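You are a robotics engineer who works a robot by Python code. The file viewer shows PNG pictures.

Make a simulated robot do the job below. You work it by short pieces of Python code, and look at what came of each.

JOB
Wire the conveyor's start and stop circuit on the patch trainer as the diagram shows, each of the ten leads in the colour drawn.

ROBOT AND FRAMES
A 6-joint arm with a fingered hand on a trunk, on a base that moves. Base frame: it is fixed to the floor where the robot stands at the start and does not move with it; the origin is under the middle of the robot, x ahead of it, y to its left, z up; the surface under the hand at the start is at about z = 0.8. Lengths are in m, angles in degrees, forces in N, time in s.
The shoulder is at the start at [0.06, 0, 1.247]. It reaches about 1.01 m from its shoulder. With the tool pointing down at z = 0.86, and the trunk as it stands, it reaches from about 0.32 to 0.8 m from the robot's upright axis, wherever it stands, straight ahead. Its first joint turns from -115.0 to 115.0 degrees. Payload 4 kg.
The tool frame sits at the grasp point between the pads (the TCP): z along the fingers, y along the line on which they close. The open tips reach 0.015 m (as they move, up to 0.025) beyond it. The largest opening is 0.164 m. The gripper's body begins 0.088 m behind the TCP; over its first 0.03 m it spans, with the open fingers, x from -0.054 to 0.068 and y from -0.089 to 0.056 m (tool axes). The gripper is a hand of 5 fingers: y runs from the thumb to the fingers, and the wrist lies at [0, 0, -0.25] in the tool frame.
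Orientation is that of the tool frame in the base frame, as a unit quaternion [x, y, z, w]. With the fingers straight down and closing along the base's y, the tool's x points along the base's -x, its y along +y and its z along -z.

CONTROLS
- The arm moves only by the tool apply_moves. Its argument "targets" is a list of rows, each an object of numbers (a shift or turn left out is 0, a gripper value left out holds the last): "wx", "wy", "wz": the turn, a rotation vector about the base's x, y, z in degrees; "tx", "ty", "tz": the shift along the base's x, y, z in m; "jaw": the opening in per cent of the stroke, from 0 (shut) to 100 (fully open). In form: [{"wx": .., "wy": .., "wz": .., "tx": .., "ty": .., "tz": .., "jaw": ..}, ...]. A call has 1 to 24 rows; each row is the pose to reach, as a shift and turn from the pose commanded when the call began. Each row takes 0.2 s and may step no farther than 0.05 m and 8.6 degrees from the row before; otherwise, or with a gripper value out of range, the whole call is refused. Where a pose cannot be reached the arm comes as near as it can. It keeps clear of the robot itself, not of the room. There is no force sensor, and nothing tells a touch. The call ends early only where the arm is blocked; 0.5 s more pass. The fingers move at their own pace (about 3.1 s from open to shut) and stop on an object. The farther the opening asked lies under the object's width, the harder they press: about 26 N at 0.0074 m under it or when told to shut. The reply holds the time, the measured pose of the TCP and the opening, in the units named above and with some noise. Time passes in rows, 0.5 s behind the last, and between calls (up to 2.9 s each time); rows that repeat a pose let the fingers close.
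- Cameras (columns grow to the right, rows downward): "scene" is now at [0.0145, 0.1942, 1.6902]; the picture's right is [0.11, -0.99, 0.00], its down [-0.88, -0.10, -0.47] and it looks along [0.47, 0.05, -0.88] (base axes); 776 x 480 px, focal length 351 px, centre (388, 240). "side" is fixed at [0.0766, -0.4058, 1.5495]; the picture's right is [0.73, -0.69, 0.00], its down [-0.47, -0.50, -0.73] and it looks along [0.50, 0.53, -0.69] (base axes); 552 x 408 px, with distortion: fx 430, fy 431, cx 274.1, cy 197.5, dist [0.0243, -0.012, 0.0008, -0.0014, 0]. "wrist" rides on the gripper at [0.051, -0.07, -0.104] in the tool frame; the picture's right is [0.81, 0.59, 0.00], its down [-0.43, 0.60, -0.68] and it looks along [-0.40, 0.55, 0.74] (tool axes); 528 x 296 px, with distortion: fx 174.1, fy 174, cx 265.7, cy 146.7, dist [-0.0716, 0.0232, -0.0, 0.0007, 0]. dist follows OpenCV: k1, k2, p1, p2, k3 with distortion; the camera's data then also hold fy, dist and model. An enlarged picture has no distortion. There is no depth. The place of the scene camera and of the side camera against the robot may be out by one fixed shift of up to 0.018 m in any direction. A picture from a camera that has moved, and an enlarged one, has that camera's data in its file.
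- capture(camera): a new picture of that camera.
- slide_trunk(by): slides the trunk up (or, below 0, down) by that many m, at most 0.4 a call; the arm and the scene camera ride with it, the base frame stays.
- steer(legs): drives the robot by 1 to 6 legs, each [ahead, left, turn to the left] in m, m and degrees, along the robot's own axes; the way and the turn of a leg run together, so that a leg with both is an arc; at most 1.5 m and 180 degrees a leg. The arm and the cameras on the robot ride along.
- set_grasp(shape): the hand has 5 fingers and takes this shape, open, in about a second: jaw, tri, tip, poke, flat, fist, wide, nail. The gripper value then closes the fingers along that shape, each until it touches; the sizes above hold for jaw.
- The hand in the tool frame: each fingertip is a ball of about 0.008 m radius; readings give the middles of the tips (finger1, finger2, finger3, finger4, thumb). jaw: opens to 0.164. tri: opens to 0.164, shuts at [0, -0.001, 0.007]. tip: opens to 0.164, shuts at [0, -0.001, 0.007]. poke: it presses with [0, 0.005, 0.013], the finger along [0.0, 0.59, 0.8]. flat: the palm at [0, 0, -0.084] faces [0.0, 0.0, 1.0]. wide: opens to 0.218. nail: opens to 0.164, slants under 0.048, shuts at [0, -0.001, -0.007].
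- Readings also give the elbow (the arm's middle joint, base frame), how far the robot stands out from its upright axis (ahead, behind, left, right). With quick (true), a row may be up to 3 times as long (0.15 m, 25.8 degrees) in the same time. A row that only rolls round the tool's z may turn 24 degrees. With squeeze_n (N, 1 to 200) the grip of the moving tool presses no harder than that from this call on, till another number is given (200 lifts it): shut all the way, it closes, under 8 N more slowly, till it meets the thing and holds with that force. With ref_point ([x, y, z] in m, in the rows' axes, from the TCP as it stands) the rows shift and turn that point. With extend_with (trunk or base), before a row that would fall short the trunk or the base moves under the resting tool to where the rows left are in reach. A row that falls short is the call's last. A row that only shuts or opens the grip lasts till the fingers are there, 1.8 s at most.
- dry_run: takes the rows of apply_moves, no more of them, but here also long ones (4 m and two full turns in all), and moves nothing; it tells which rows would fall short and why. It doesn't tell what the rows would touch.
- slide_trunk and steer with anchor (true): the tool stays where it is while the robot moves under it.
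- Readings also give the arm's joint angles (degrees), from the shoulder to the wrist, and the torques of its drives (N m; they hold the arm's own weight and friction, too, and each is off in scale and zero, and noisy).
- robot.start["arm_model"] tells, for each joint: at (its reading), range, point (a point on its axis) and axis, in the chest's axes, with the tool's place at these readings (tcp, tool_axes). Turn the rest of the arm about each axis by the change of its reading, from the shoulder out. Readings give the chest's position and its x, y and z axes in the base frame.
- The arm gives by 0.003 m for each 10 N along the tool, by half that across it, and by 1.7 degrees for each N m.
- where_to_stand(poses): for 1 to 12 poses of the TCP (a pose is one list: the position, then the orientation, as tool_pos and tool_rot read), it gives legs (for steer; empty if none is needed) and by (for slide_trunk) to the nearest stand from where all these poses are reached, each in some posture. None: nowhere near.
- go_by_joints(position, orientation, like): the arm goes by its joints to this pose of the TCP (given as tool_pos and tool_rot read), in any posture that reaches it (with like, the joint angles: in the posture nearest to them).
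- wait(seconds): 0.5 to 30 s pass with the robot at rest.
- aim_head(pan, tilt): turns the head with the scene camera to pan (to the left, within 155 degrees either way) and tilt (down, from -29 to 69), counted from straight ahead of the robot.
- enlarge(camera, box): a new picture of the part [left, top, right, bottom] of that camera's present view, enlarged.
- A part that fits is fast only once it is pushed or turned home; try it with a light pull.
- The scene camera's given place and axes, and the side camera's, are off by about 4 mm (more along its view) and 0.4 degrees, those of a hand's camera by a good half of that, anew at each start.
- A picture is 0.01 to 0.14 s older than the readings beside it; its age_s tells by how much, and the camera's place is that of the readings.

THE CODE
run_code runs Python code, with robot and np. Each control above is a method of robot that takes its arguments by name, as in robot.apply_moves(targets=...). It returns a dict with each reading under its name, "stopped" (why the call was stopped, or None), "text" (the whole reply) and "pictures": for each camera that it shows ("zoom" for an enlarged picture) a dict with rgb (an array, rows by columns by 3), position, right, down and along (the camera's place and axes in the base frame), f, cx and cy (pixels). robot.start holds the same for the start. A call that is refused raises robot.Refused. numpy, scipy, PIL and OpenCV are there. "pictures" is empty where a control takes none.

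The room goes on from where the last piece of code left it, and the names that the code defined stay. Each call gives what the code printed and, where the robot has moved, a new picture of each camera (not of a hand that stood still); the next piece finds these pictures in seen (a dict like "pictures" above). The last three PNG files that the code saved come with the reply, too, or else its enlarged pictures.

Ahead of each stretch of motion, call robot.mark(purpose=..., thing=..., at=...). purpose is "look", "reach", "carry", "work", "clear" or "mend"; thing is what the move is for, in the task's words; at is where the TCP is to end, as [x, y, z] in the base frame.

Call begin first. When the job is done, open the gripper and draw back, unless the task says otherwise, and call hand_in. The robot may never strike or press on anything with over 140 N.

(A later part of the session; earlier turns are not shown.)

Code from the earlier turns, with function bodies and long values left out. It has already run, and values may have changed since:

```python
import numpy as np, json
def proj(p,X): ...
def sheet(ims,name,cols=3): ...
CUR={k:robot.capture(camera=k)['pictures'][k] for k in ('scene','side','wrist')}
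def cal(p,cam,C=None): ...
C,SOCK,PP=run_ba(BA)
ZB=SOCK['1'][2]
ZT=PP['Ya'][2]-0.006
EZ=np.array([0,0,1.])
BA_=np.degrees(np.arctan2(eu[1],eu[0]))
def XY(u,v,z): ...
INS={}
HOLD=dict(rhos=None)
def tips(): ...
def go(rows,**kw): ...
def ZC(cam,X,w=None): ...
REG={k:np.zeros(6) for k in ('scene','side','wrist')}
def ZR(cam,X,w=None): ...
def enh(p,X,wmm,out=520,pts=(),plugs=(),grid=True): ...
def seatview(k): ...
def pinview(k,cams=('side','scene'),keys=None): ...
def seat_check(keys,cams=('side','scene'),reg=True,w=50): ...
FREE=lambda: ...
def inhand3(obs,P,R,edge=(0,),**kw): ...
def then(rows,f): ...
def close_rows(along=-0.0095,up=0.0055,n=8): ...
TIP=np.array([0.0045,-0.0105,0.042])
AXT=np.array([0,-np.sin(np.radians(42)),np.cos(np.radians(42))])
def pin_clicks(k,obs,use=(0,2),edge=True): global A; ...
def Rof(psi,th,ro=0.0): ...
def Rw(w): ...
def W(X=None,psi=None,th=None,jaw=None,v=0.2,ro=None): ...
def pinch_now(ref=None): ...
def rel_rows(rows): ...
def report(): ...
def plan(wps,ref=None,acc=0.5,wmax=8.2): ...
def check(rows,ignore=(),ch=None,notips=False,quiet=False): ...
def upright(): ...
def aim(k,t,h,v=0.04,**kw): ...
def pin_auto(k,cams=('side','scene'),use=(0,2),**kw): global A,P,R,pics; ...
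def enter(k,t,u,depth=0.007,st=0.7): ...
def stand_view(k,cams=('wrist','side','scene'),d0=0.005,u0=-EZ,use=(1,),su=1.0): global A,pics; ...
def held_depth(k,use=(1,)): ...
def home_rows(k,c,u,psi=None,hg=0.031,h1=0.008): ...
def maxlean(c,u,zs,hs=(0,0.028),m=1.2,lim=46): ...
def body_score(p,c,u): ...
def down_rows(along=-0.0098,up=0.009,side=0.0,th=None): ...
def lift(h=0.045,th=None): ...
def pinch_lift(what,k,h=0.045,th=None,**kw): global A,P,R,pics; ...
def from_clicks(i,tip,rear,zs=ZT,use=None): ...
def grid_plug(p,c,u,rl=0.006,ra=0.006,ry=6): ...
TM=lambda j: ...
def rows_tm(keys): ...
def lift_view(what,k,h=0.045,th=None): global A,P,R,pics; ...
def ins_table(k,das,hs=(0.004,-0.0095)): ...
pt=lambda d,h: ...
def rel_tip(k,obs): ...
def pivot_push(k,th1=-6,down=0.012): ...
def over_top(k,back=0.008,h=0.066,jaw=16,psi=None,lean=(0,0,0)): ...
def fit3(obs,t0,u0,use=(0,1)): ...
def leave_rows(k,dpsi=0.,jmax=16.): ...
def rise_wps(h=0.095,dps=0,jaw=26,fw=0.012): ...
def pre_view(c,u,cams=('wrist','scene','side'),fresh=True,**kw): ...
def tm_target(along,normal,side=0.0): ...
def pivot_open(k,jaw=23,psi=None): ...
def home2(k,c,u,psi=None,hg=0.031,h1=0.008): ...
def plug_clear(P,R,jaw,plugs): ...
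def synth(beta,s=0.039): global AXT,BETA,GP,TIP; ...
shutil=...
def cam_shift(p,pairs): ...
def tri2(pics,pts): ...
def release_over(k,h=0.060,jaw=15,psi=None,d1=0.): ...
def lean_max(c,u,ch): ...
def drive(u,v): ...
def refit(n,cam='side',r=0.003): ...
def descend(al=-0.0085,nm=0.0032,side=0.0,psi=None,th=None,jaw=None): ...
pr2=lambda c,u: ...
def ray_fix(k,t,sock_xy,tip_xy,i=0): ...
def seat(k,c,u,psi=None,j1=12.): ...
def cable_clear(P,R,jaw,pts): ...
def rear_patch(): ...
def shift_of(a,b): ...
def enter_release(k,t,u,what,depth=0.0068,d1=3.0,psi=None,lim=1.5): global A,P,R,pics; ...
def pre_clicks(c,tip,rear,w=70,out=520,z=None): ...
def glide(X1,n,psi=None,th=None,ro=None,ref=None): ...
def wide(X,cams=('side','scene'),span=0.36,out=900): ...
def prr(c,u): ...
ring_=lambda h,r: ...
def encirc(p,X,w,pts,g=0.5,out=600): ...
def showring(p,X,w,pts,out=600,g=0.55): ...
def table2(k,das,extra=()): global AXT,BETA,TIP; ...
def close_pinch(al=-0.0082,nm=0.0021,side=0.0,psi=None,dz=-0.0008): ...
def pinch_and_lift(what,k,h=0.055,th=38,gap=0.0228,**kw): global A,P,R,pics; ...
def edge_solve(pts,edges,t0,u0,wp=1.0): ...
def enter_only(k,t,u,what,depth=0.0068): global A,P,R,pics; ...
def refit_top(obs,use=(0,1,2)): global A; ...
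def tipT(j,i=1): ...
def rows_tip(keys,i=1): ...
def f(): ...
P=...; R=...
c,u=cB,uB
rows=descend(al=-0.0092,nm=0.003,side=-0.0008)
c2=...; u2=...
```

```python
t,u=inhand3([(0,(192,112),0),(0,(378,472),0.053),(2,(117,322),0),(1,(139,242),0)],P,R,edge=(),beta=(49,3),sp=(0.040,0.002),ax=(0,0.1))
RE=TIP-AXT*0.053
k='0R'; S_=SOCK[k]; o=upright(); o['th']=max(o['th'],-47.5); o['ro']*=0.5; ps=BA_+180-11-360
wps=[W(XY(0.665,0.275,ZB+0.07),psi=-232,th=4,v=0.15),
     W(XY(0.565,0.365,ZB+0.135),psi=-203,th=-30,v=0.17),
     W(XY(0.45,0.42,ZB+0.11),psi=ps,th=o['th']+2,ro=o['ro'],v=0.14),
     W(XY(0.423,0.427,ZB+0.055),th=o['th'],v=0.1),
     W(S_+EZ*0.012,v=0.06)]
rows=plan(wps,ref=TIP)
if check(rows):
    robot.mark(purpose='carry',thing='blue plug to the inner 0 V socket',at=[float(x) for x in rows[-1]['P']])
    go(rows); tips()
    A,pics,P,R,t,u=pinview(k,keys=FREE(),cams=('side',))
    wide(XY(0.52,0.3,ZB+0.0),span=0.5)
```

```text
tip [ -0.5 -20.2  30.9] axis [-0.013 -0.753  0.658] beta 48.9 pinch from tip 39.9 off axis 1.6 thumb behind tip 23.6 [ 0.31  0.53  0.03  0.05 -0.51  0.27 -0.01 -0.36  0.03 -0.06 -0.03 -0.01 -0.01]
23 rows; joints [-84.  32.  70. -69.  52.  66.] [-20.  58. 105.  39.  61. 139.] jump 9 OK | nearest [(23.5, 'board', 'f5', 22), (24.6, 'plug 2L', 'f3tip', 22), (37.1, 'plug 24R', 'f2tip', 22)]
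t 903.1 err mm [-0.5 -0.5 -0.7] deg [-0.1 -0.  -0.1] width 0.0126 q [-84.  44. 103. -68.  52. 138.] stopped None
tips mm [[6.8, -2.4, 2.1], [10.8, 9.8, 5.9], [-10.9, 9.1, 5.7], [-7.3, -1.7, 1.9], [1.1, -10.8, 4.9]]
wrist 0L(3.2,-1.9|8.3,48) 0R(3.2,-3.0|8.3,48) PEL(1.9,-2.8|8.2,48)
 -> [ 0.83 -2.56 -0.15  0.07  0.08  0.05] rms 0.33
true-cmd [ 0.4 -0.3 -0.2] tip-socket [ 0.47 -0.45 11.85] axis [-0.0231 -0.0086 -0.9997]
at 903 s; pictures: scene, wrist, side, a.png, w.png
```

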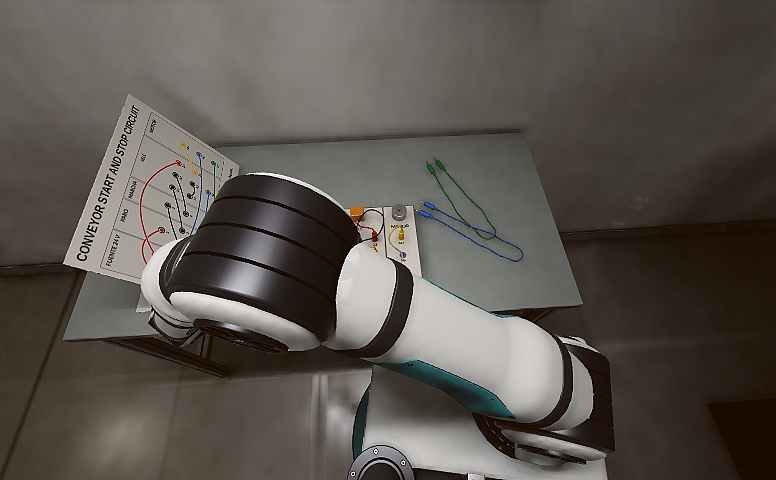

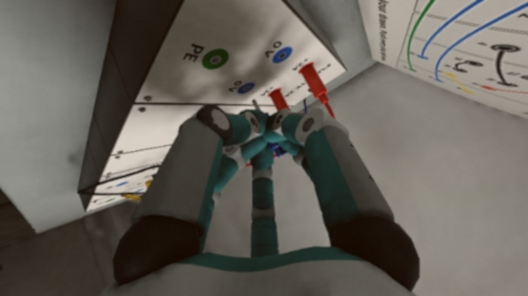

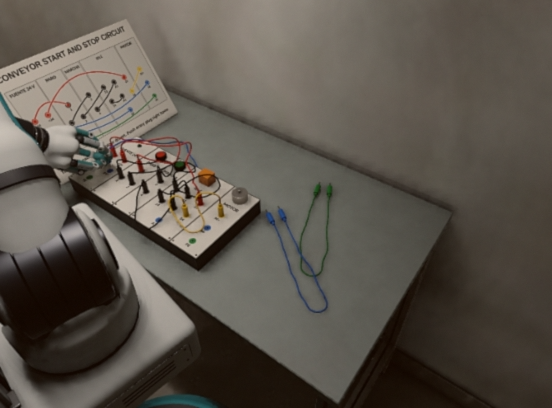

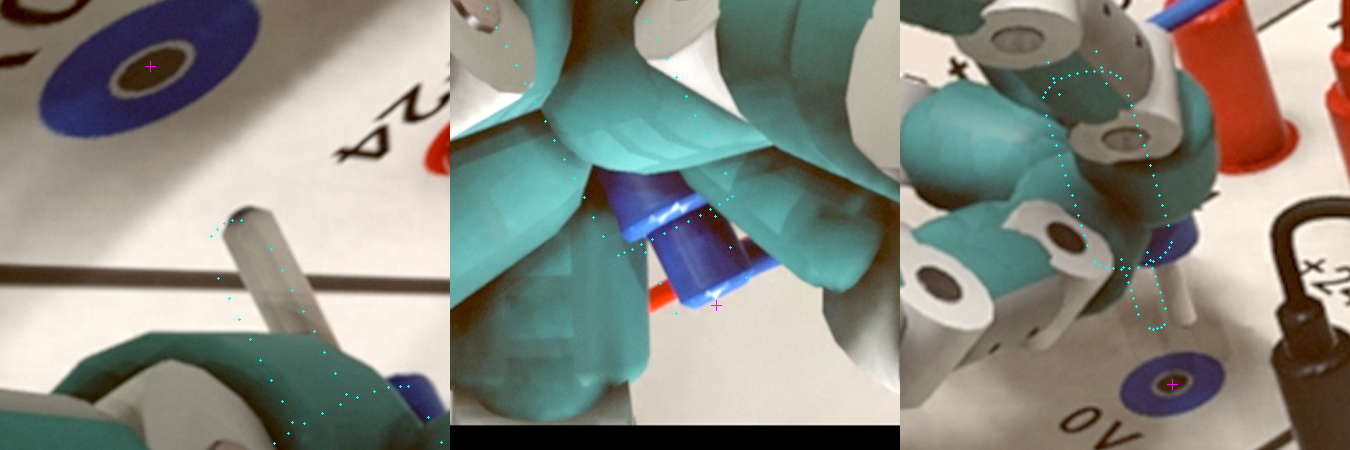

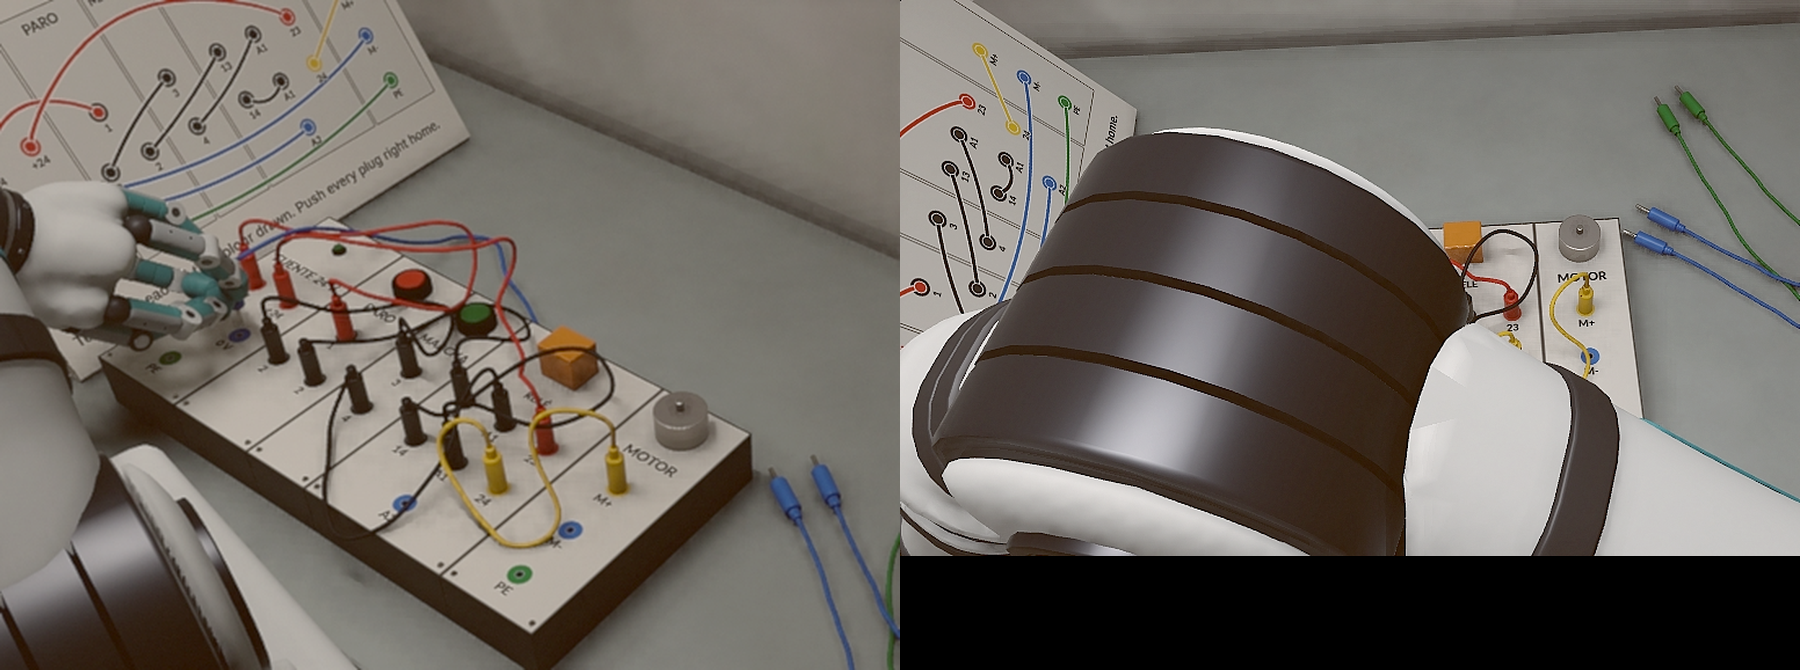

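```python
t,u=pin_clicks(k,[(0,(242,210),0),(1,(266,290),0.053),(2,(290,322),0)],use=(0,1,2))
o=upright(); rows=aim(k,t,0.004,th=max(o['th'],-48.0),ro=o['ro'],v=0.03)
if check(rows):
    go(rows); tips(); t,u=pin_auto(k,cams=('side',),use=(0,1,2)); shutil.copy('a.png','b.png')
    A[2]=enh(pics[2],S_+EZ*0.006,26,out=600); A[0]=enh(pics[0],S_+EZ*0.004,26,out=600); sheet([A[0][0],A[2][0]],'a.png')
```

```text
tip [ -0.7 -18.2  35.7] axis [ 0.004 -0.751  0.66 ] beta 48.7 pinch from tip 40.5 off axis 4.2 thumb behind tip 25.8 [ 0.23  0.39 -0.17 -0.39 -0.14  0.06  0.13 -0.15  0.    0.02 -0.  ]
tip-socket [ 5.38 -0.78 10.12] [-0.02   0.008 -1.   ]
tip [ -0.5 -18.7  34.9] axis [ 0.005 -0.771  0.637] beta 50.4 pinch from tip 40.3 off axis 4.5 thumb behind tip 25.2 ([26, 26, 50], 0.155)
tip-socket [ 4.41 -0.55 10.24] axis [-0.05   0.01  -0.999]
2 rows; joints [-84.  45. 103. -69.  52. 139.] [-84.  46. 103. -68.  53. 139.] jump 1 OK | nearest [(16.6, 'board', 'f5', 1), (24.5, 'plug 2L', 'f3tip', 0), (38.5, 'plug 24R', 'f2tip', 0)]
t 904.0 err mm [ 1.9 -1.3 -0.3] deg [ 0.1 -0.1 -0.1] width 0.0126 q [-84.  46. 103. -68.  53. 139.] stopped None
tips mm [[6.8, -2.4, 2.1], [10.8, 9.8, 5.9], [-10.9, 9.1, 5.7], [-7.3, -1.7, 1.9], [1.1, -10.8, 4.9]]
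wrist 0L(4.6,-1.0|8.3,48) 0R(4.6,-2.3|8.3,48) PEL(3.2,-2.1|8.3,48)
 -> [-0.37 -2.18 -0.4   0.09  0.04  0.05] rms 0.28
true-cmd [ 1.2 -0.3  0.5] tip-socket [0.84 0.09 4.64] axis [-0.0401 -0.0005 -0.9992]
tip [ -0.6 -18.7  34.9] axis [-0.001 -0.768  0.641] beta 50.2 pinch from tip 40.2 off axis 4.3 thumb behind tip 25.3 ([26, 29, 47], 0.139)
tip-socket [0.84 0.   4.68] axis [-0.036 -0.006 -0.999]
at 904 s; pictures: scene, wrist, side, b.png, a.png
```

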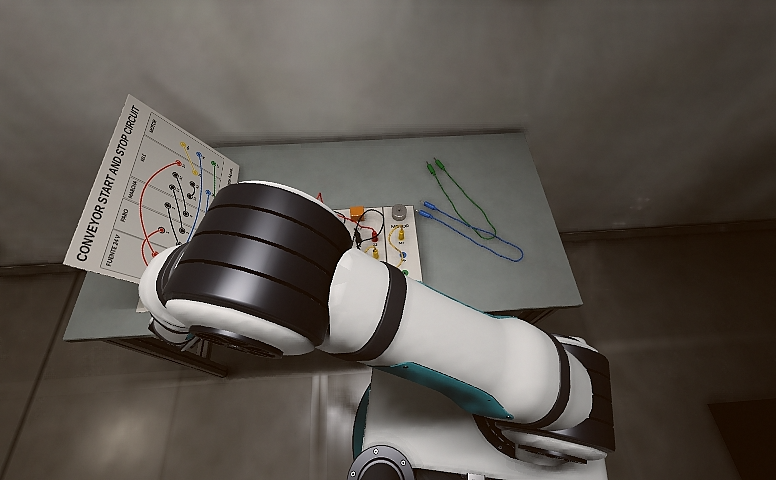

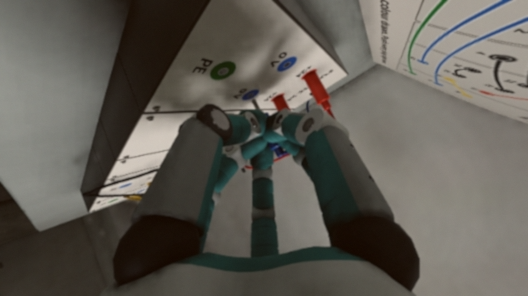

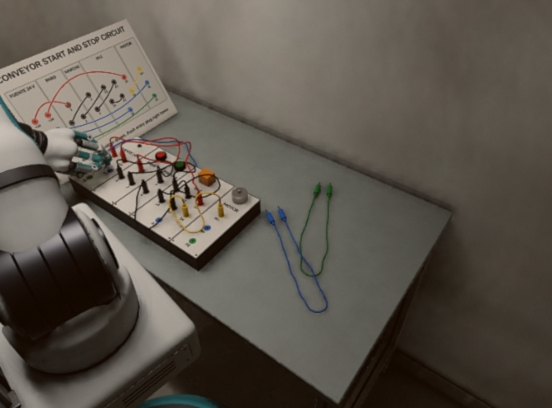

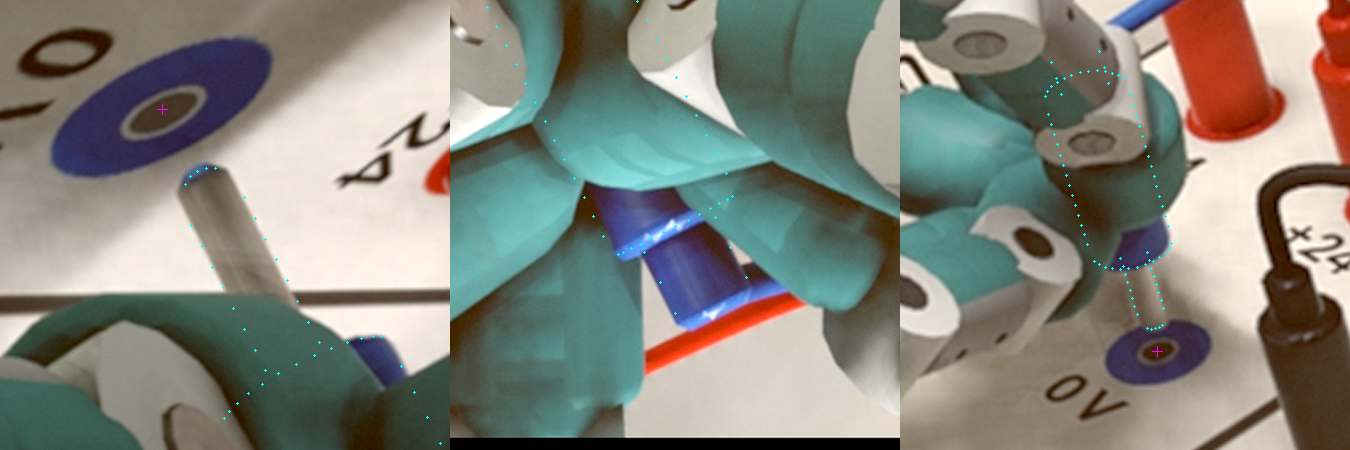

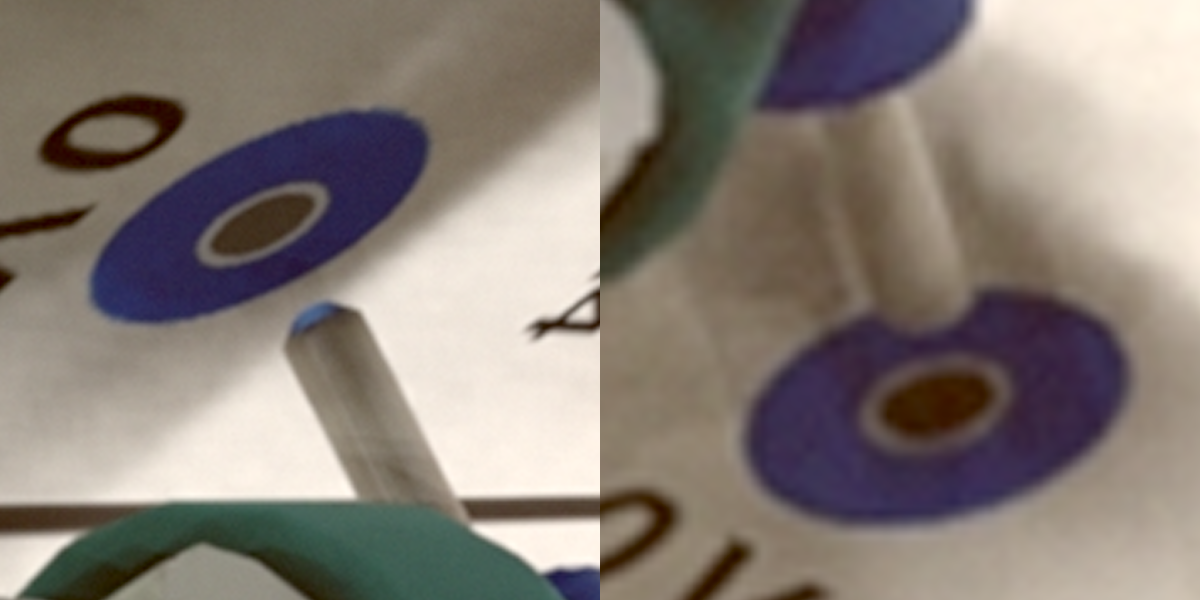

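```python
t2=rel_tip(k,[(0,(262,224),(316,309)),(2,(336,403),(324,320))])
t3=0.6*t2+0.4*t
r_=enter_only(k,t3,u,'blue plug',depth=0.0078)
rows=pivot_open(k,psi=BA_+180-10-360); check(rows)
```

```text
tip-socket [0.74 0.2  4.2 ] [-0.05 -0.02  0.   -0.05]
5 rows; joints [-84.  46. 102. -69.  52. 139.] [-84.  48. 102. -69.  53. 140.] jump 1 OK | nearest [(4.4, 'board', 'f5', 4), (22.1, 'plug 2L', 'f3', 4), (38.5, 'plug 24R', 'f2tip', 2)]
t 905.6 err mm [ 0.2 -1.2 -1. ] deg [ 0.  -0.2 -0.2] width 0.013 q [-84.  47. 102. -69.  53. 140.] stopped None
plug shift in the fingers (mm) [0.7 0.8] 0.96
tips mm [[7.2, -2.0, 2.1], [11.7, 8.5, 5.5], [-12.3, 9.3, 6.0], [-7.5, -2.4, 3.0], [0.3, -12.1, 4.6]]
wrist 0L(6.3,-1.6|8.5,48) PEL(3.8,-3.2|8.4,48)
 -> [ 0.08 -2.7   0.84 -0.07  0.1  -0.03] rms 0.18
true-cmd [ 1.  -0.3  1.4] tip-socket [-1.15 -0.24 -6.59] axis [-0.0347 -0.0029 -0.9994]
15 rows; joints [-82.  40.  93. -63.  38.  63.] [-64.  45. 102.   0.  47. 133.] jump 13 OK | nearest [(10.5, 'board', 'f5tip', 0), (11.4, 'plug 2L', 'f4tip', 14), (12.3, 'plug 24R', 'f2', 14)]
at 906 s; pictures: scene, wrist, side, a.png
```

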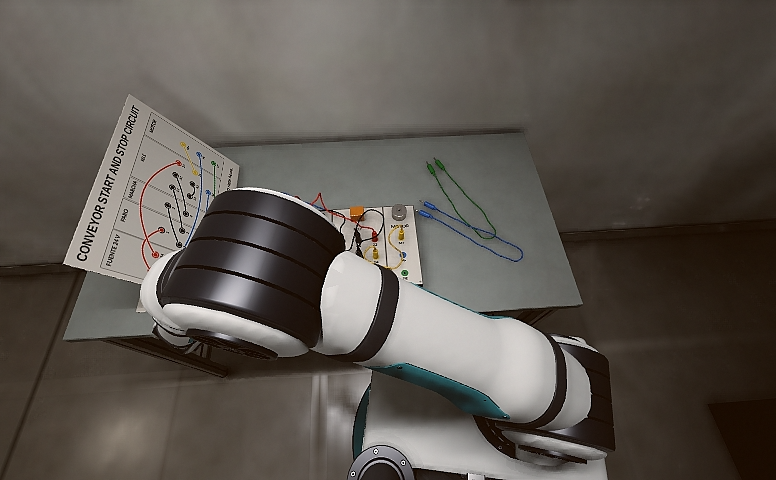

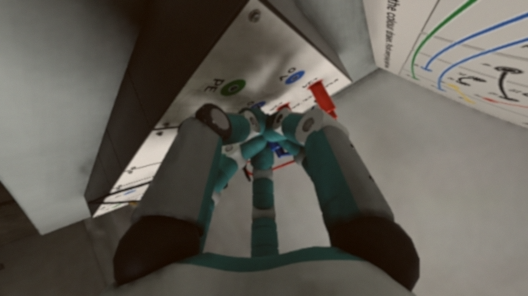

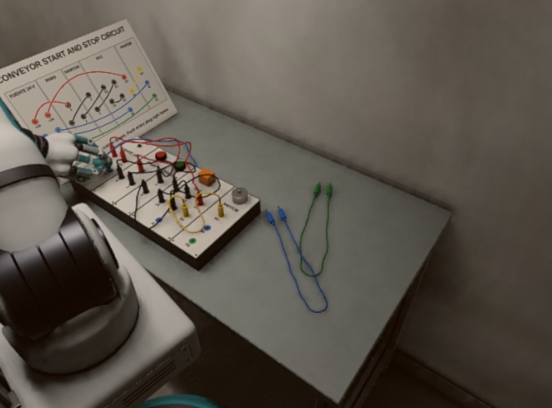

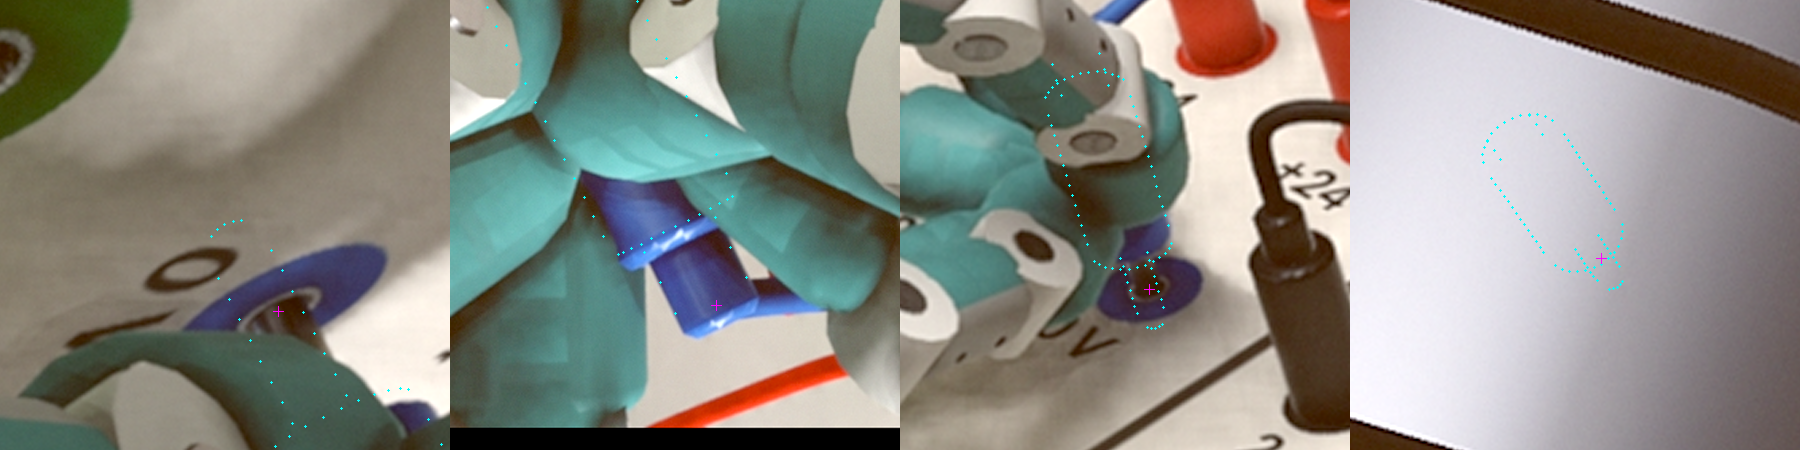

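```python
go(rows); HOLD['rhos']=None; tips(); c,u=stand_view(k,use=(0,1),su=0.15,d0=0.006)
wide(XY(0.56,0.28,ZB+0.0),span=0.4)
```

```text
t 909.1 err mm [ 2.3 -1.8 -1.1] deg [ 0.2  0.  -0.1] width 0.0374 q [-64.  42.  94.   0.  45.  64.] stopped None
tips mm [[25.9, -8.4, 6.3], [16.0, 21.4, 5.9], [-16.2, 22.9, 7.1], [-27.0, -7.9, 7.0], [0.1, -26.7, 7.0]]
depth 5.6 axis [ 0.034 -0.069 -0.997] [49, 28] 0.131
at 909 s; pictures: scene, wrist, side, a.png, w.png
```

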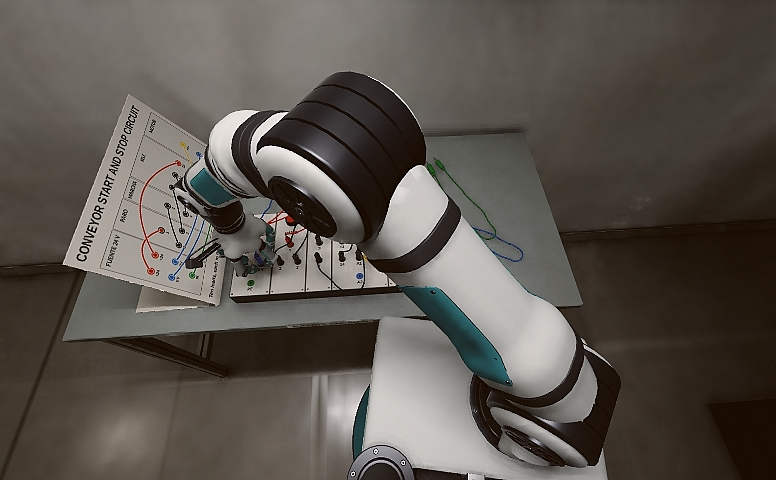

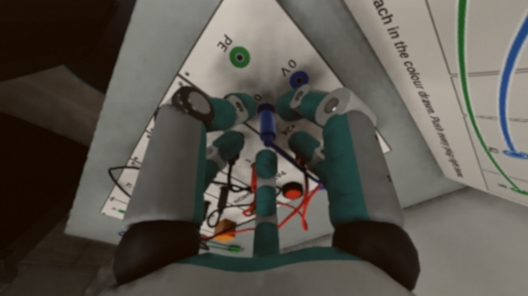

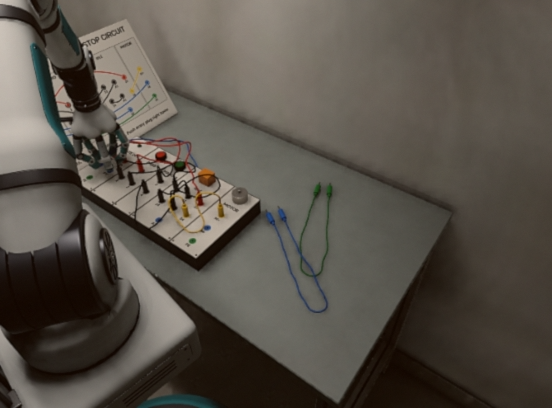

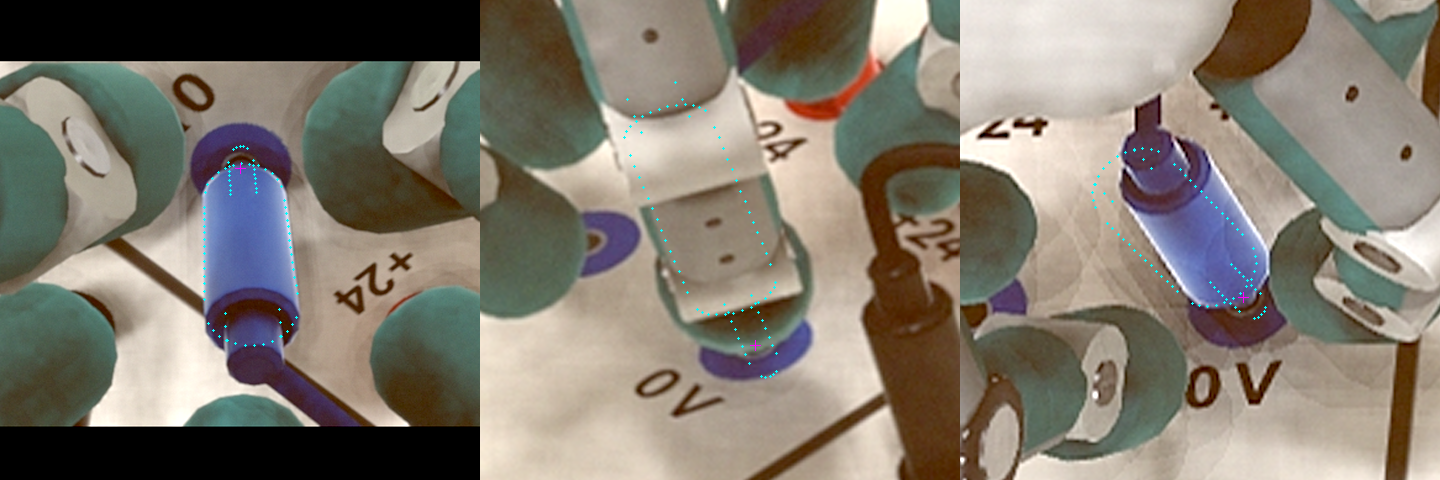

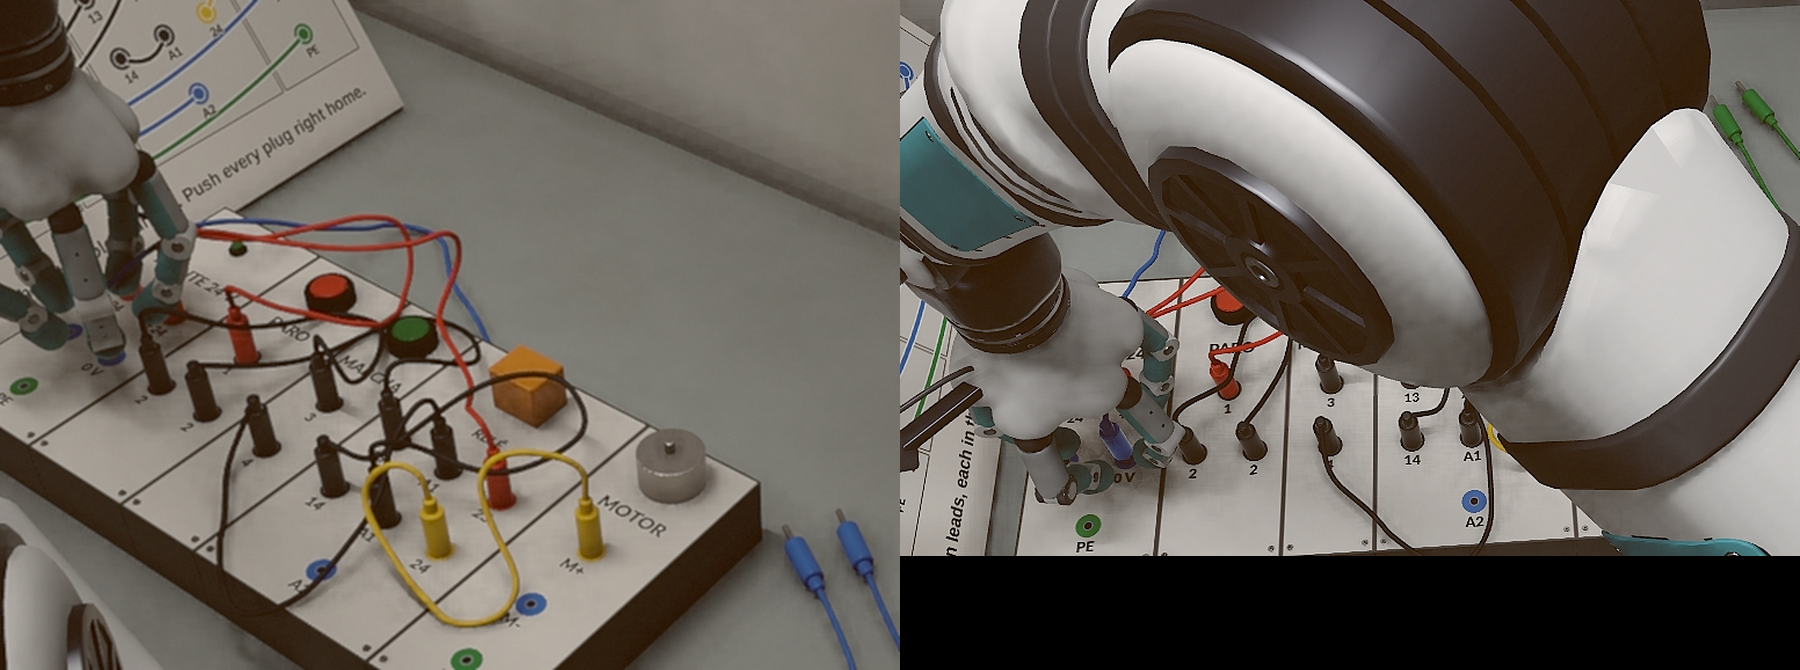

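```python
c,u=refit_top([(0,(254,363)),(2,(183,152))],use=(0,2)); shutil.copy('a.png','b.png')
rows=home2(k,c,u,h1=0.0075)
if check(rows):
    go(rows,squeeze_n=200); tips(); r_=seatview(k)
```

```text
top [ 2.2  0.2 45.3] [0.2 0.2]
depth 7.8 [-0.06   0.004 -0.998] [53, 51] 0.144
12 rows; joints [-64.  42.  93.   0.  42.  63.] [-64.  45.  93.   0.  44.  64.] jump 1 OK | nearest [(-1.8, 'board', 'f1tip', 11), (8.5, 'plug 2L', 'f4', 11), (8.7, 'plug 24R', 'f2', 11)]
t 912.6 err mm [ 1.4 -1.9 12.4] deg [ 0.3 -0.2 -0.2] width 0.0073 q [-64.  44.  93.  -0.  43.  64.] stopped None
tips mm [[10.2, -3.4, 6.0], [6.2, 9.5, 5.1], [-7.2, 9.6, 5.9], [-9.8, -3.1, 6.1], [0.2, -9.7, 5.8]]
tips over socket [[-1.7, 10.8, 20.7], [10.3, 4.6, 21.6], [8.0, -8.6, 20.7], [-5.0, -9.0, 20.5], [-9.7, 2.0, 20.8]]
at 913 s; pictures: scene, wrist, side, b.png, a.png
```

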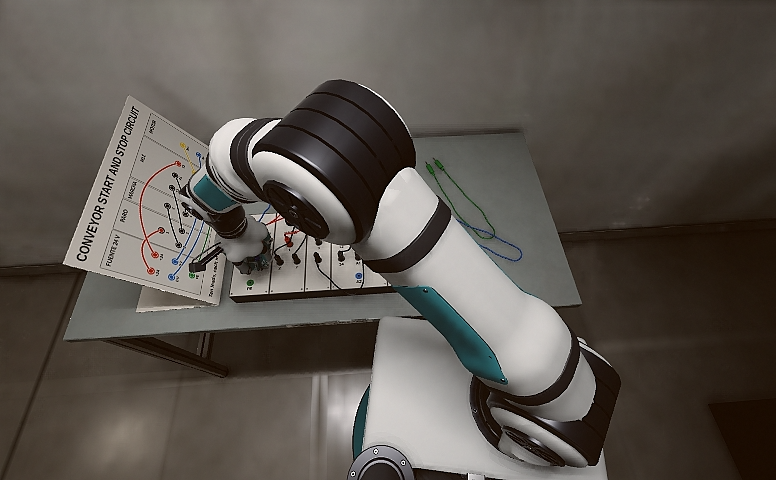

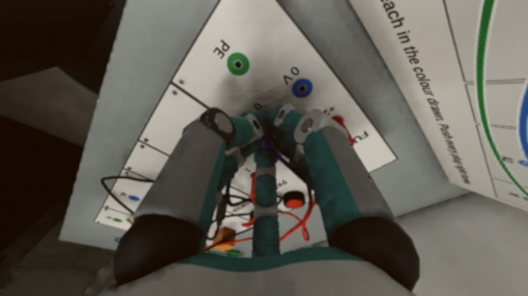

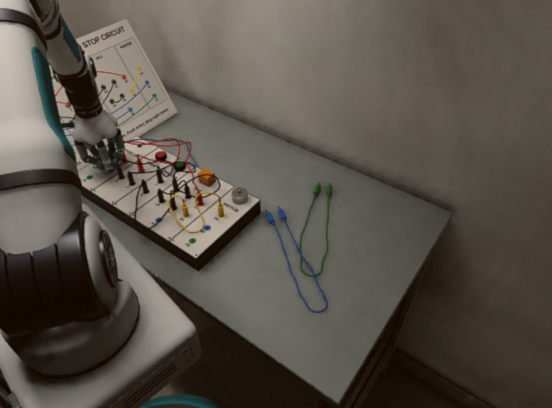

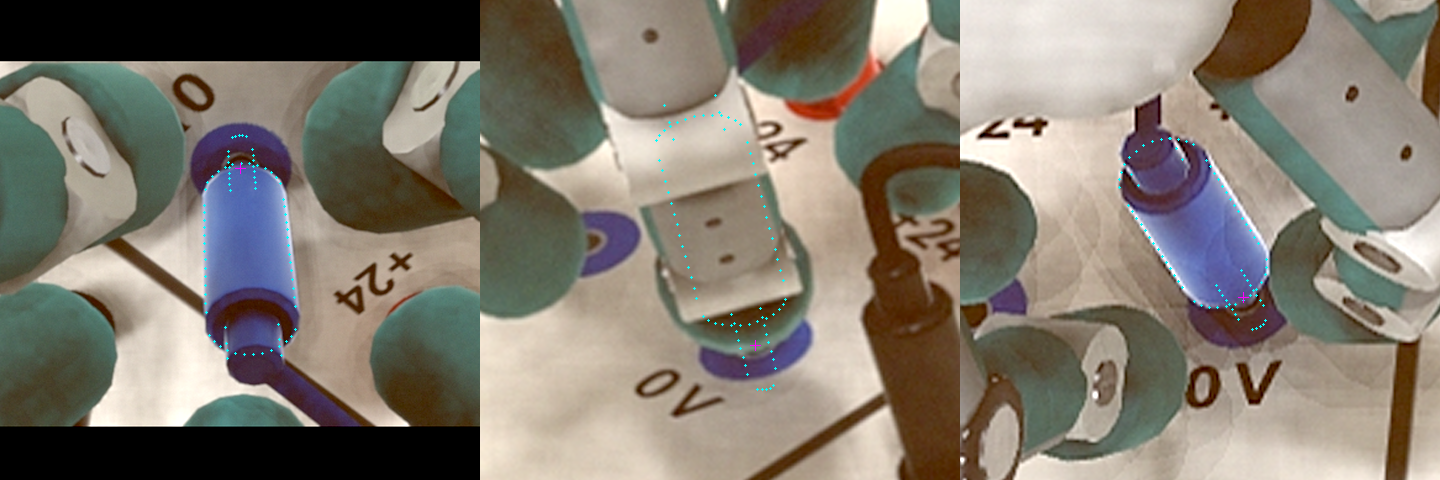

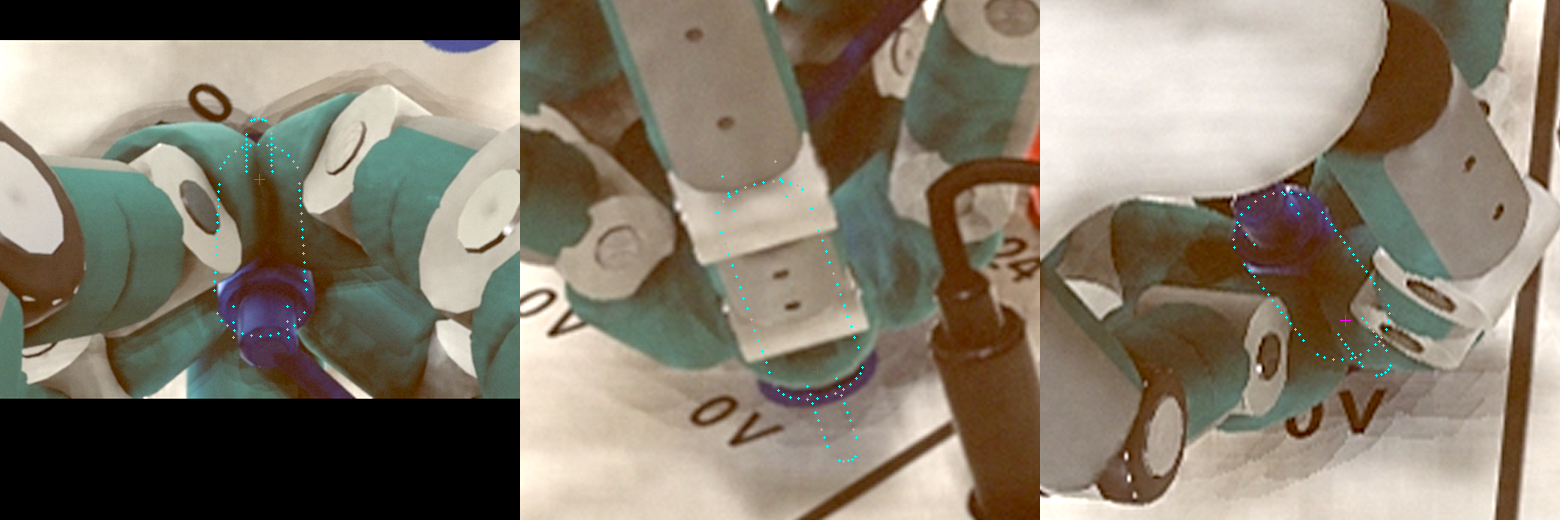

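```python
X=XY(0.585,0.21,ZT+0.01); p1=ZR('side',X); p2=ZR('wrist',XY(0.58,0.25,ZB),130)
B=[enh(p1,X,170,out=800),enh(p2,XY(0.58,0.25,ZB),230,out=800)]; sheet([b[0] for b in B],'a.png')
```

```text
at 913 s; pictures: a.png
```

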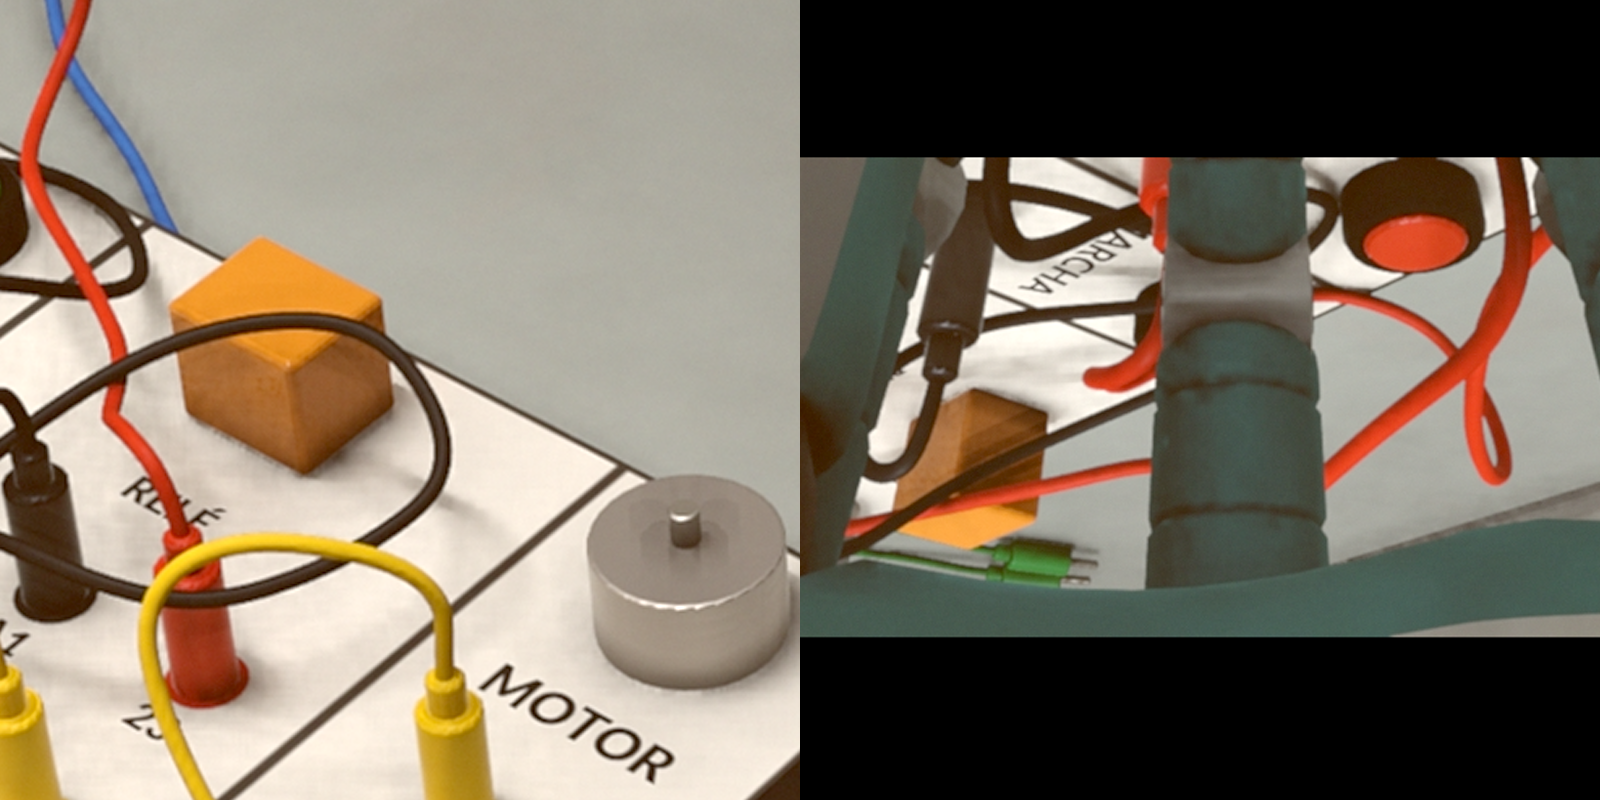

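```python
r1=leave_rows('0R',0,16)
rows=then(r1,lambda:plan(rise_wps(h=0.125,jaw=30,fw=0)+[W(XY(0.55,0.33,ZB+0.14),psi=-130,th=4,jaw=40,v=0.2),W(XY(0.64,0.225,ZB+0.085),psi=-70,th=10,jaw=45,v=0.18)]))
if check(rows):
    robot.mark(purpose='clear',thing='blue plug in the inner 0 V socket',at=[float(x) for x in rows[9]['P']]); go(rows[:10]); INS['0R']=1
    robot.mark(purpose='reach',thing='second blue plug, behind the board',at=[float(x) for x in rows[-1]['P']]); go(rows[10:]); tips()
    seat_check(['0R','24R','2L','24L']); shutil.copy('a.png','b.png')
    REG['wrist']=np.zeros(6); X=XY(0.59,0.22,ZT+0.006); pics=[ZR('wrist',X,200),ZR('scene',X)]
    A=[enh(p,X,170,out=800) for p in pics]; sheet([a[0] for a in A],'a.png')
```

```text
24 rows; joints [-64.  33.  81. -11.  43. -66.] [-38.  45.  92.   1.  62.  64.] jump 11 OK | nearest [(3.6, 'board', 'f1tip', 0), (9.4, 'plug 2L', 'f4', 3), (10.0, 'plug 24R', 'f2', 2)]
t 915.7 err mm [ 1.9 -2.3 -0.8] deg [-0.3 -0.3 -0.1] width 0.0531 q [-64.  33.  93.  -0.  55.  61.] stopped None
t 918.9 err mm [ 2.8 -1.8 -1. ] deg [-0.   0.   0.1] width 0.0732 q [-38.  43.  82. -11.  58. -66.] stopped None
tips mm [[42.5, -14.5, 7.1], [26.0, 35.7, 6.1], [-25.9, 36.2, 7.0], [-41.5, -12.8, 5.7], [-0.1, -43.9, 6.9]]
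at 919 s; pictures: scene, wrist, side, b.png, a.png
```

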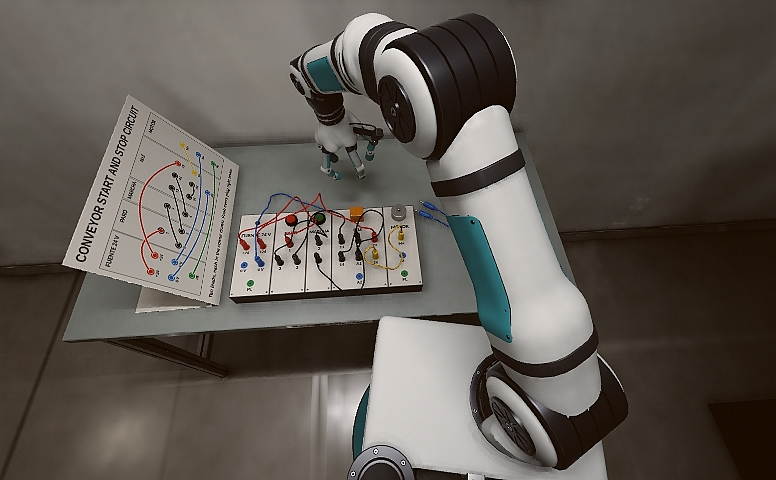

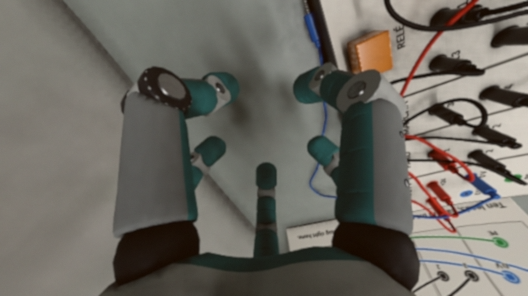

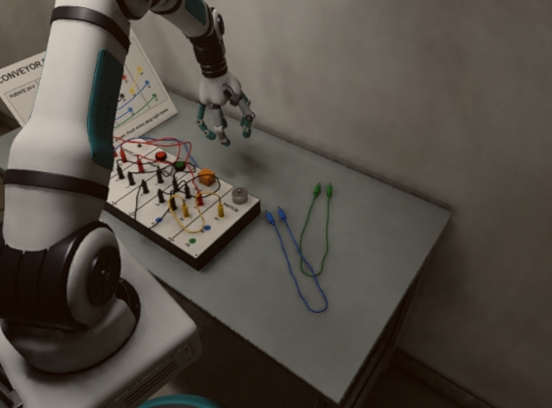

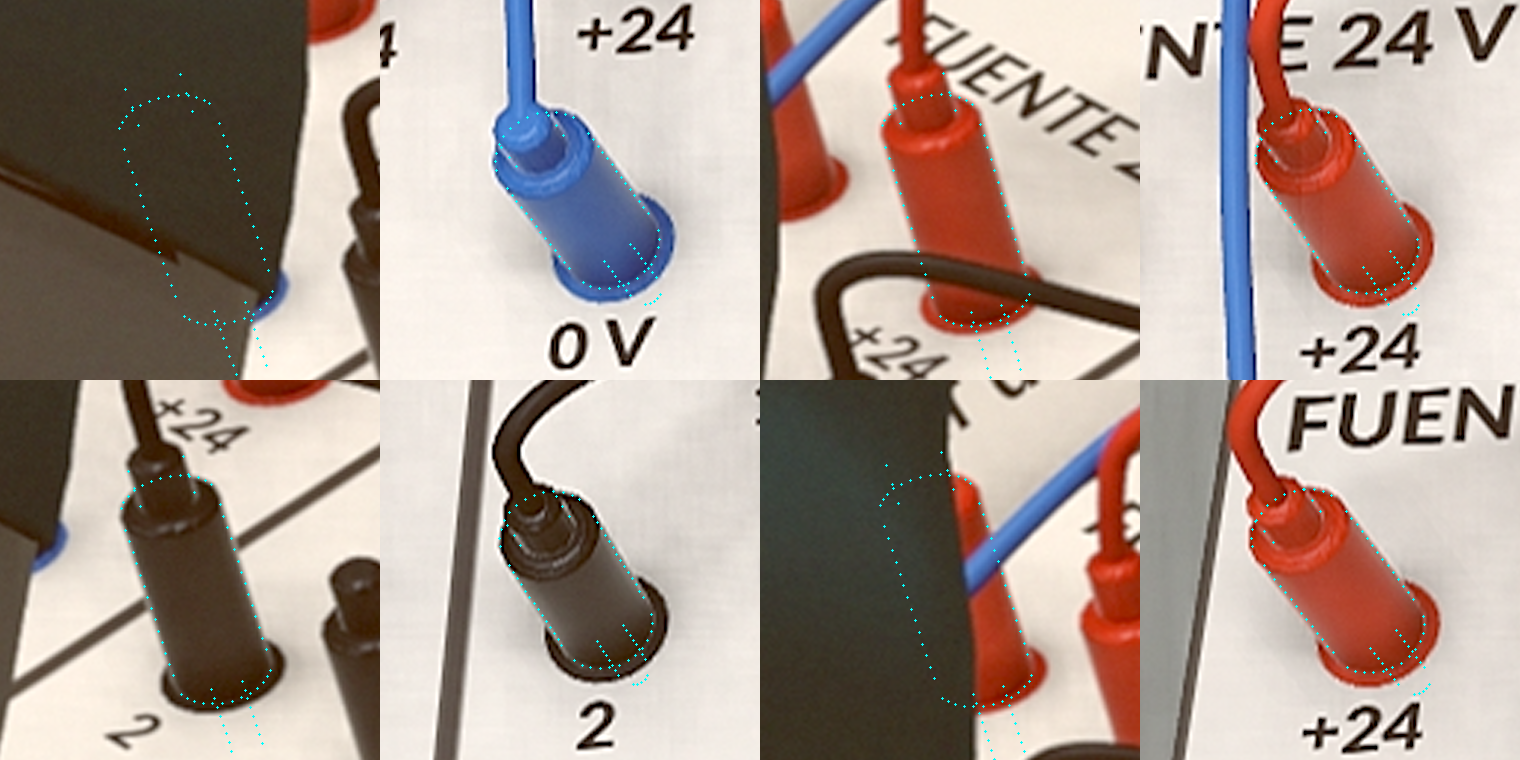

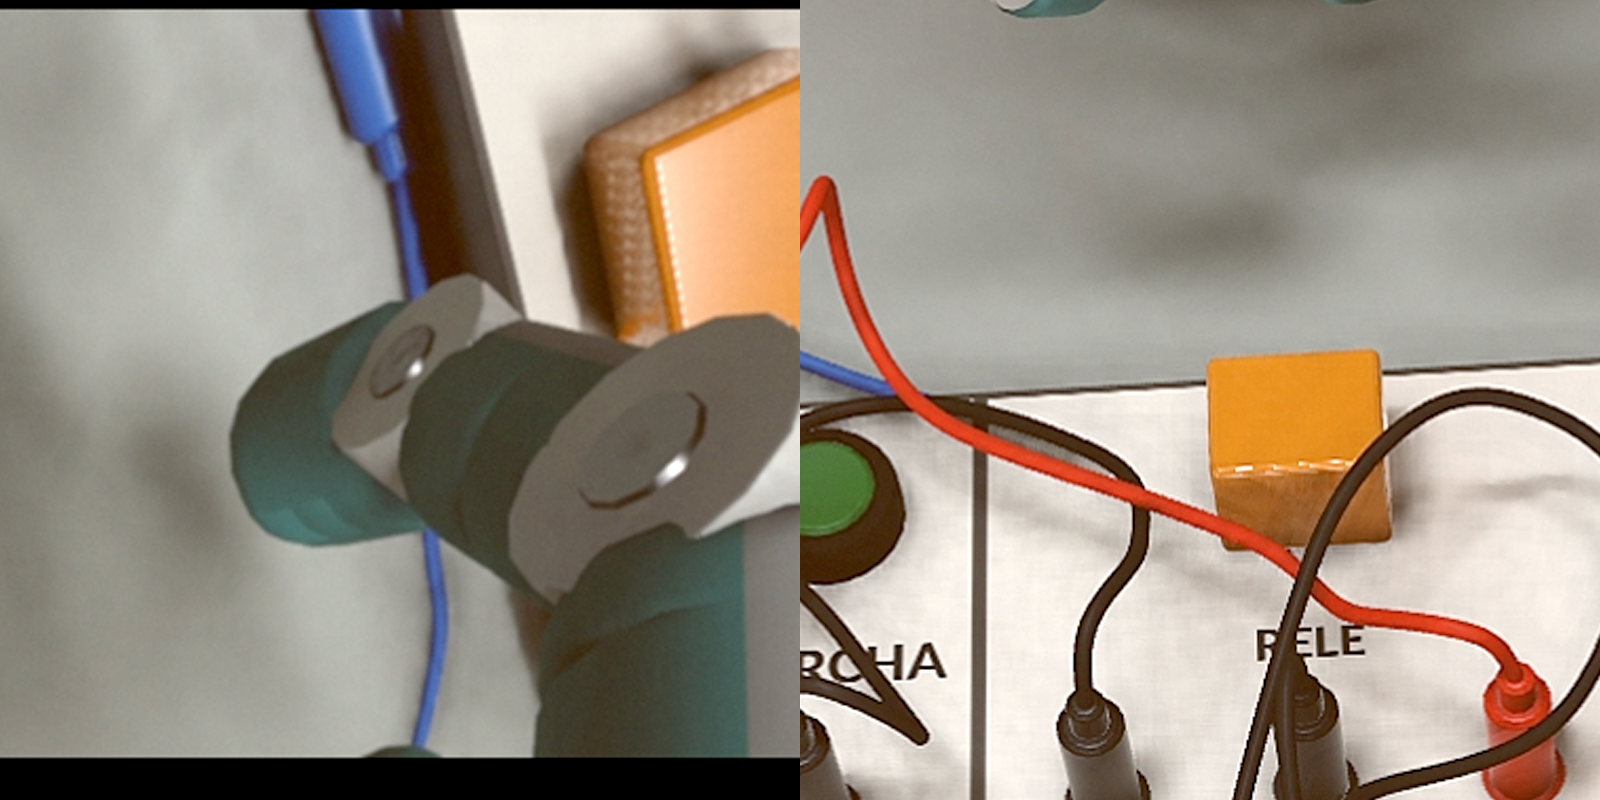

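```python
X=XY(0.585,0.30,ZB+0.01); pics=[ZR('scene',X),ZR('side',X)]
def big(cam,X,span,out=900):
    p=CUR[cam]; q=proj(cal(p,cam),X)[0]; r=span/2*p['f']/((X-p['position'])@p['along']); H,Wd=p['rgb'].shape[:2]
    return ZC(cam,[float(max(0,q[0]-r)),float(max(0,q[1]-r)),float(min(Wd,q[0]+r)),float(min(H,q[1]+r))])
```

```text
at 919 s; pictures: 3409_zoom.png, 3410_zoom.png
```

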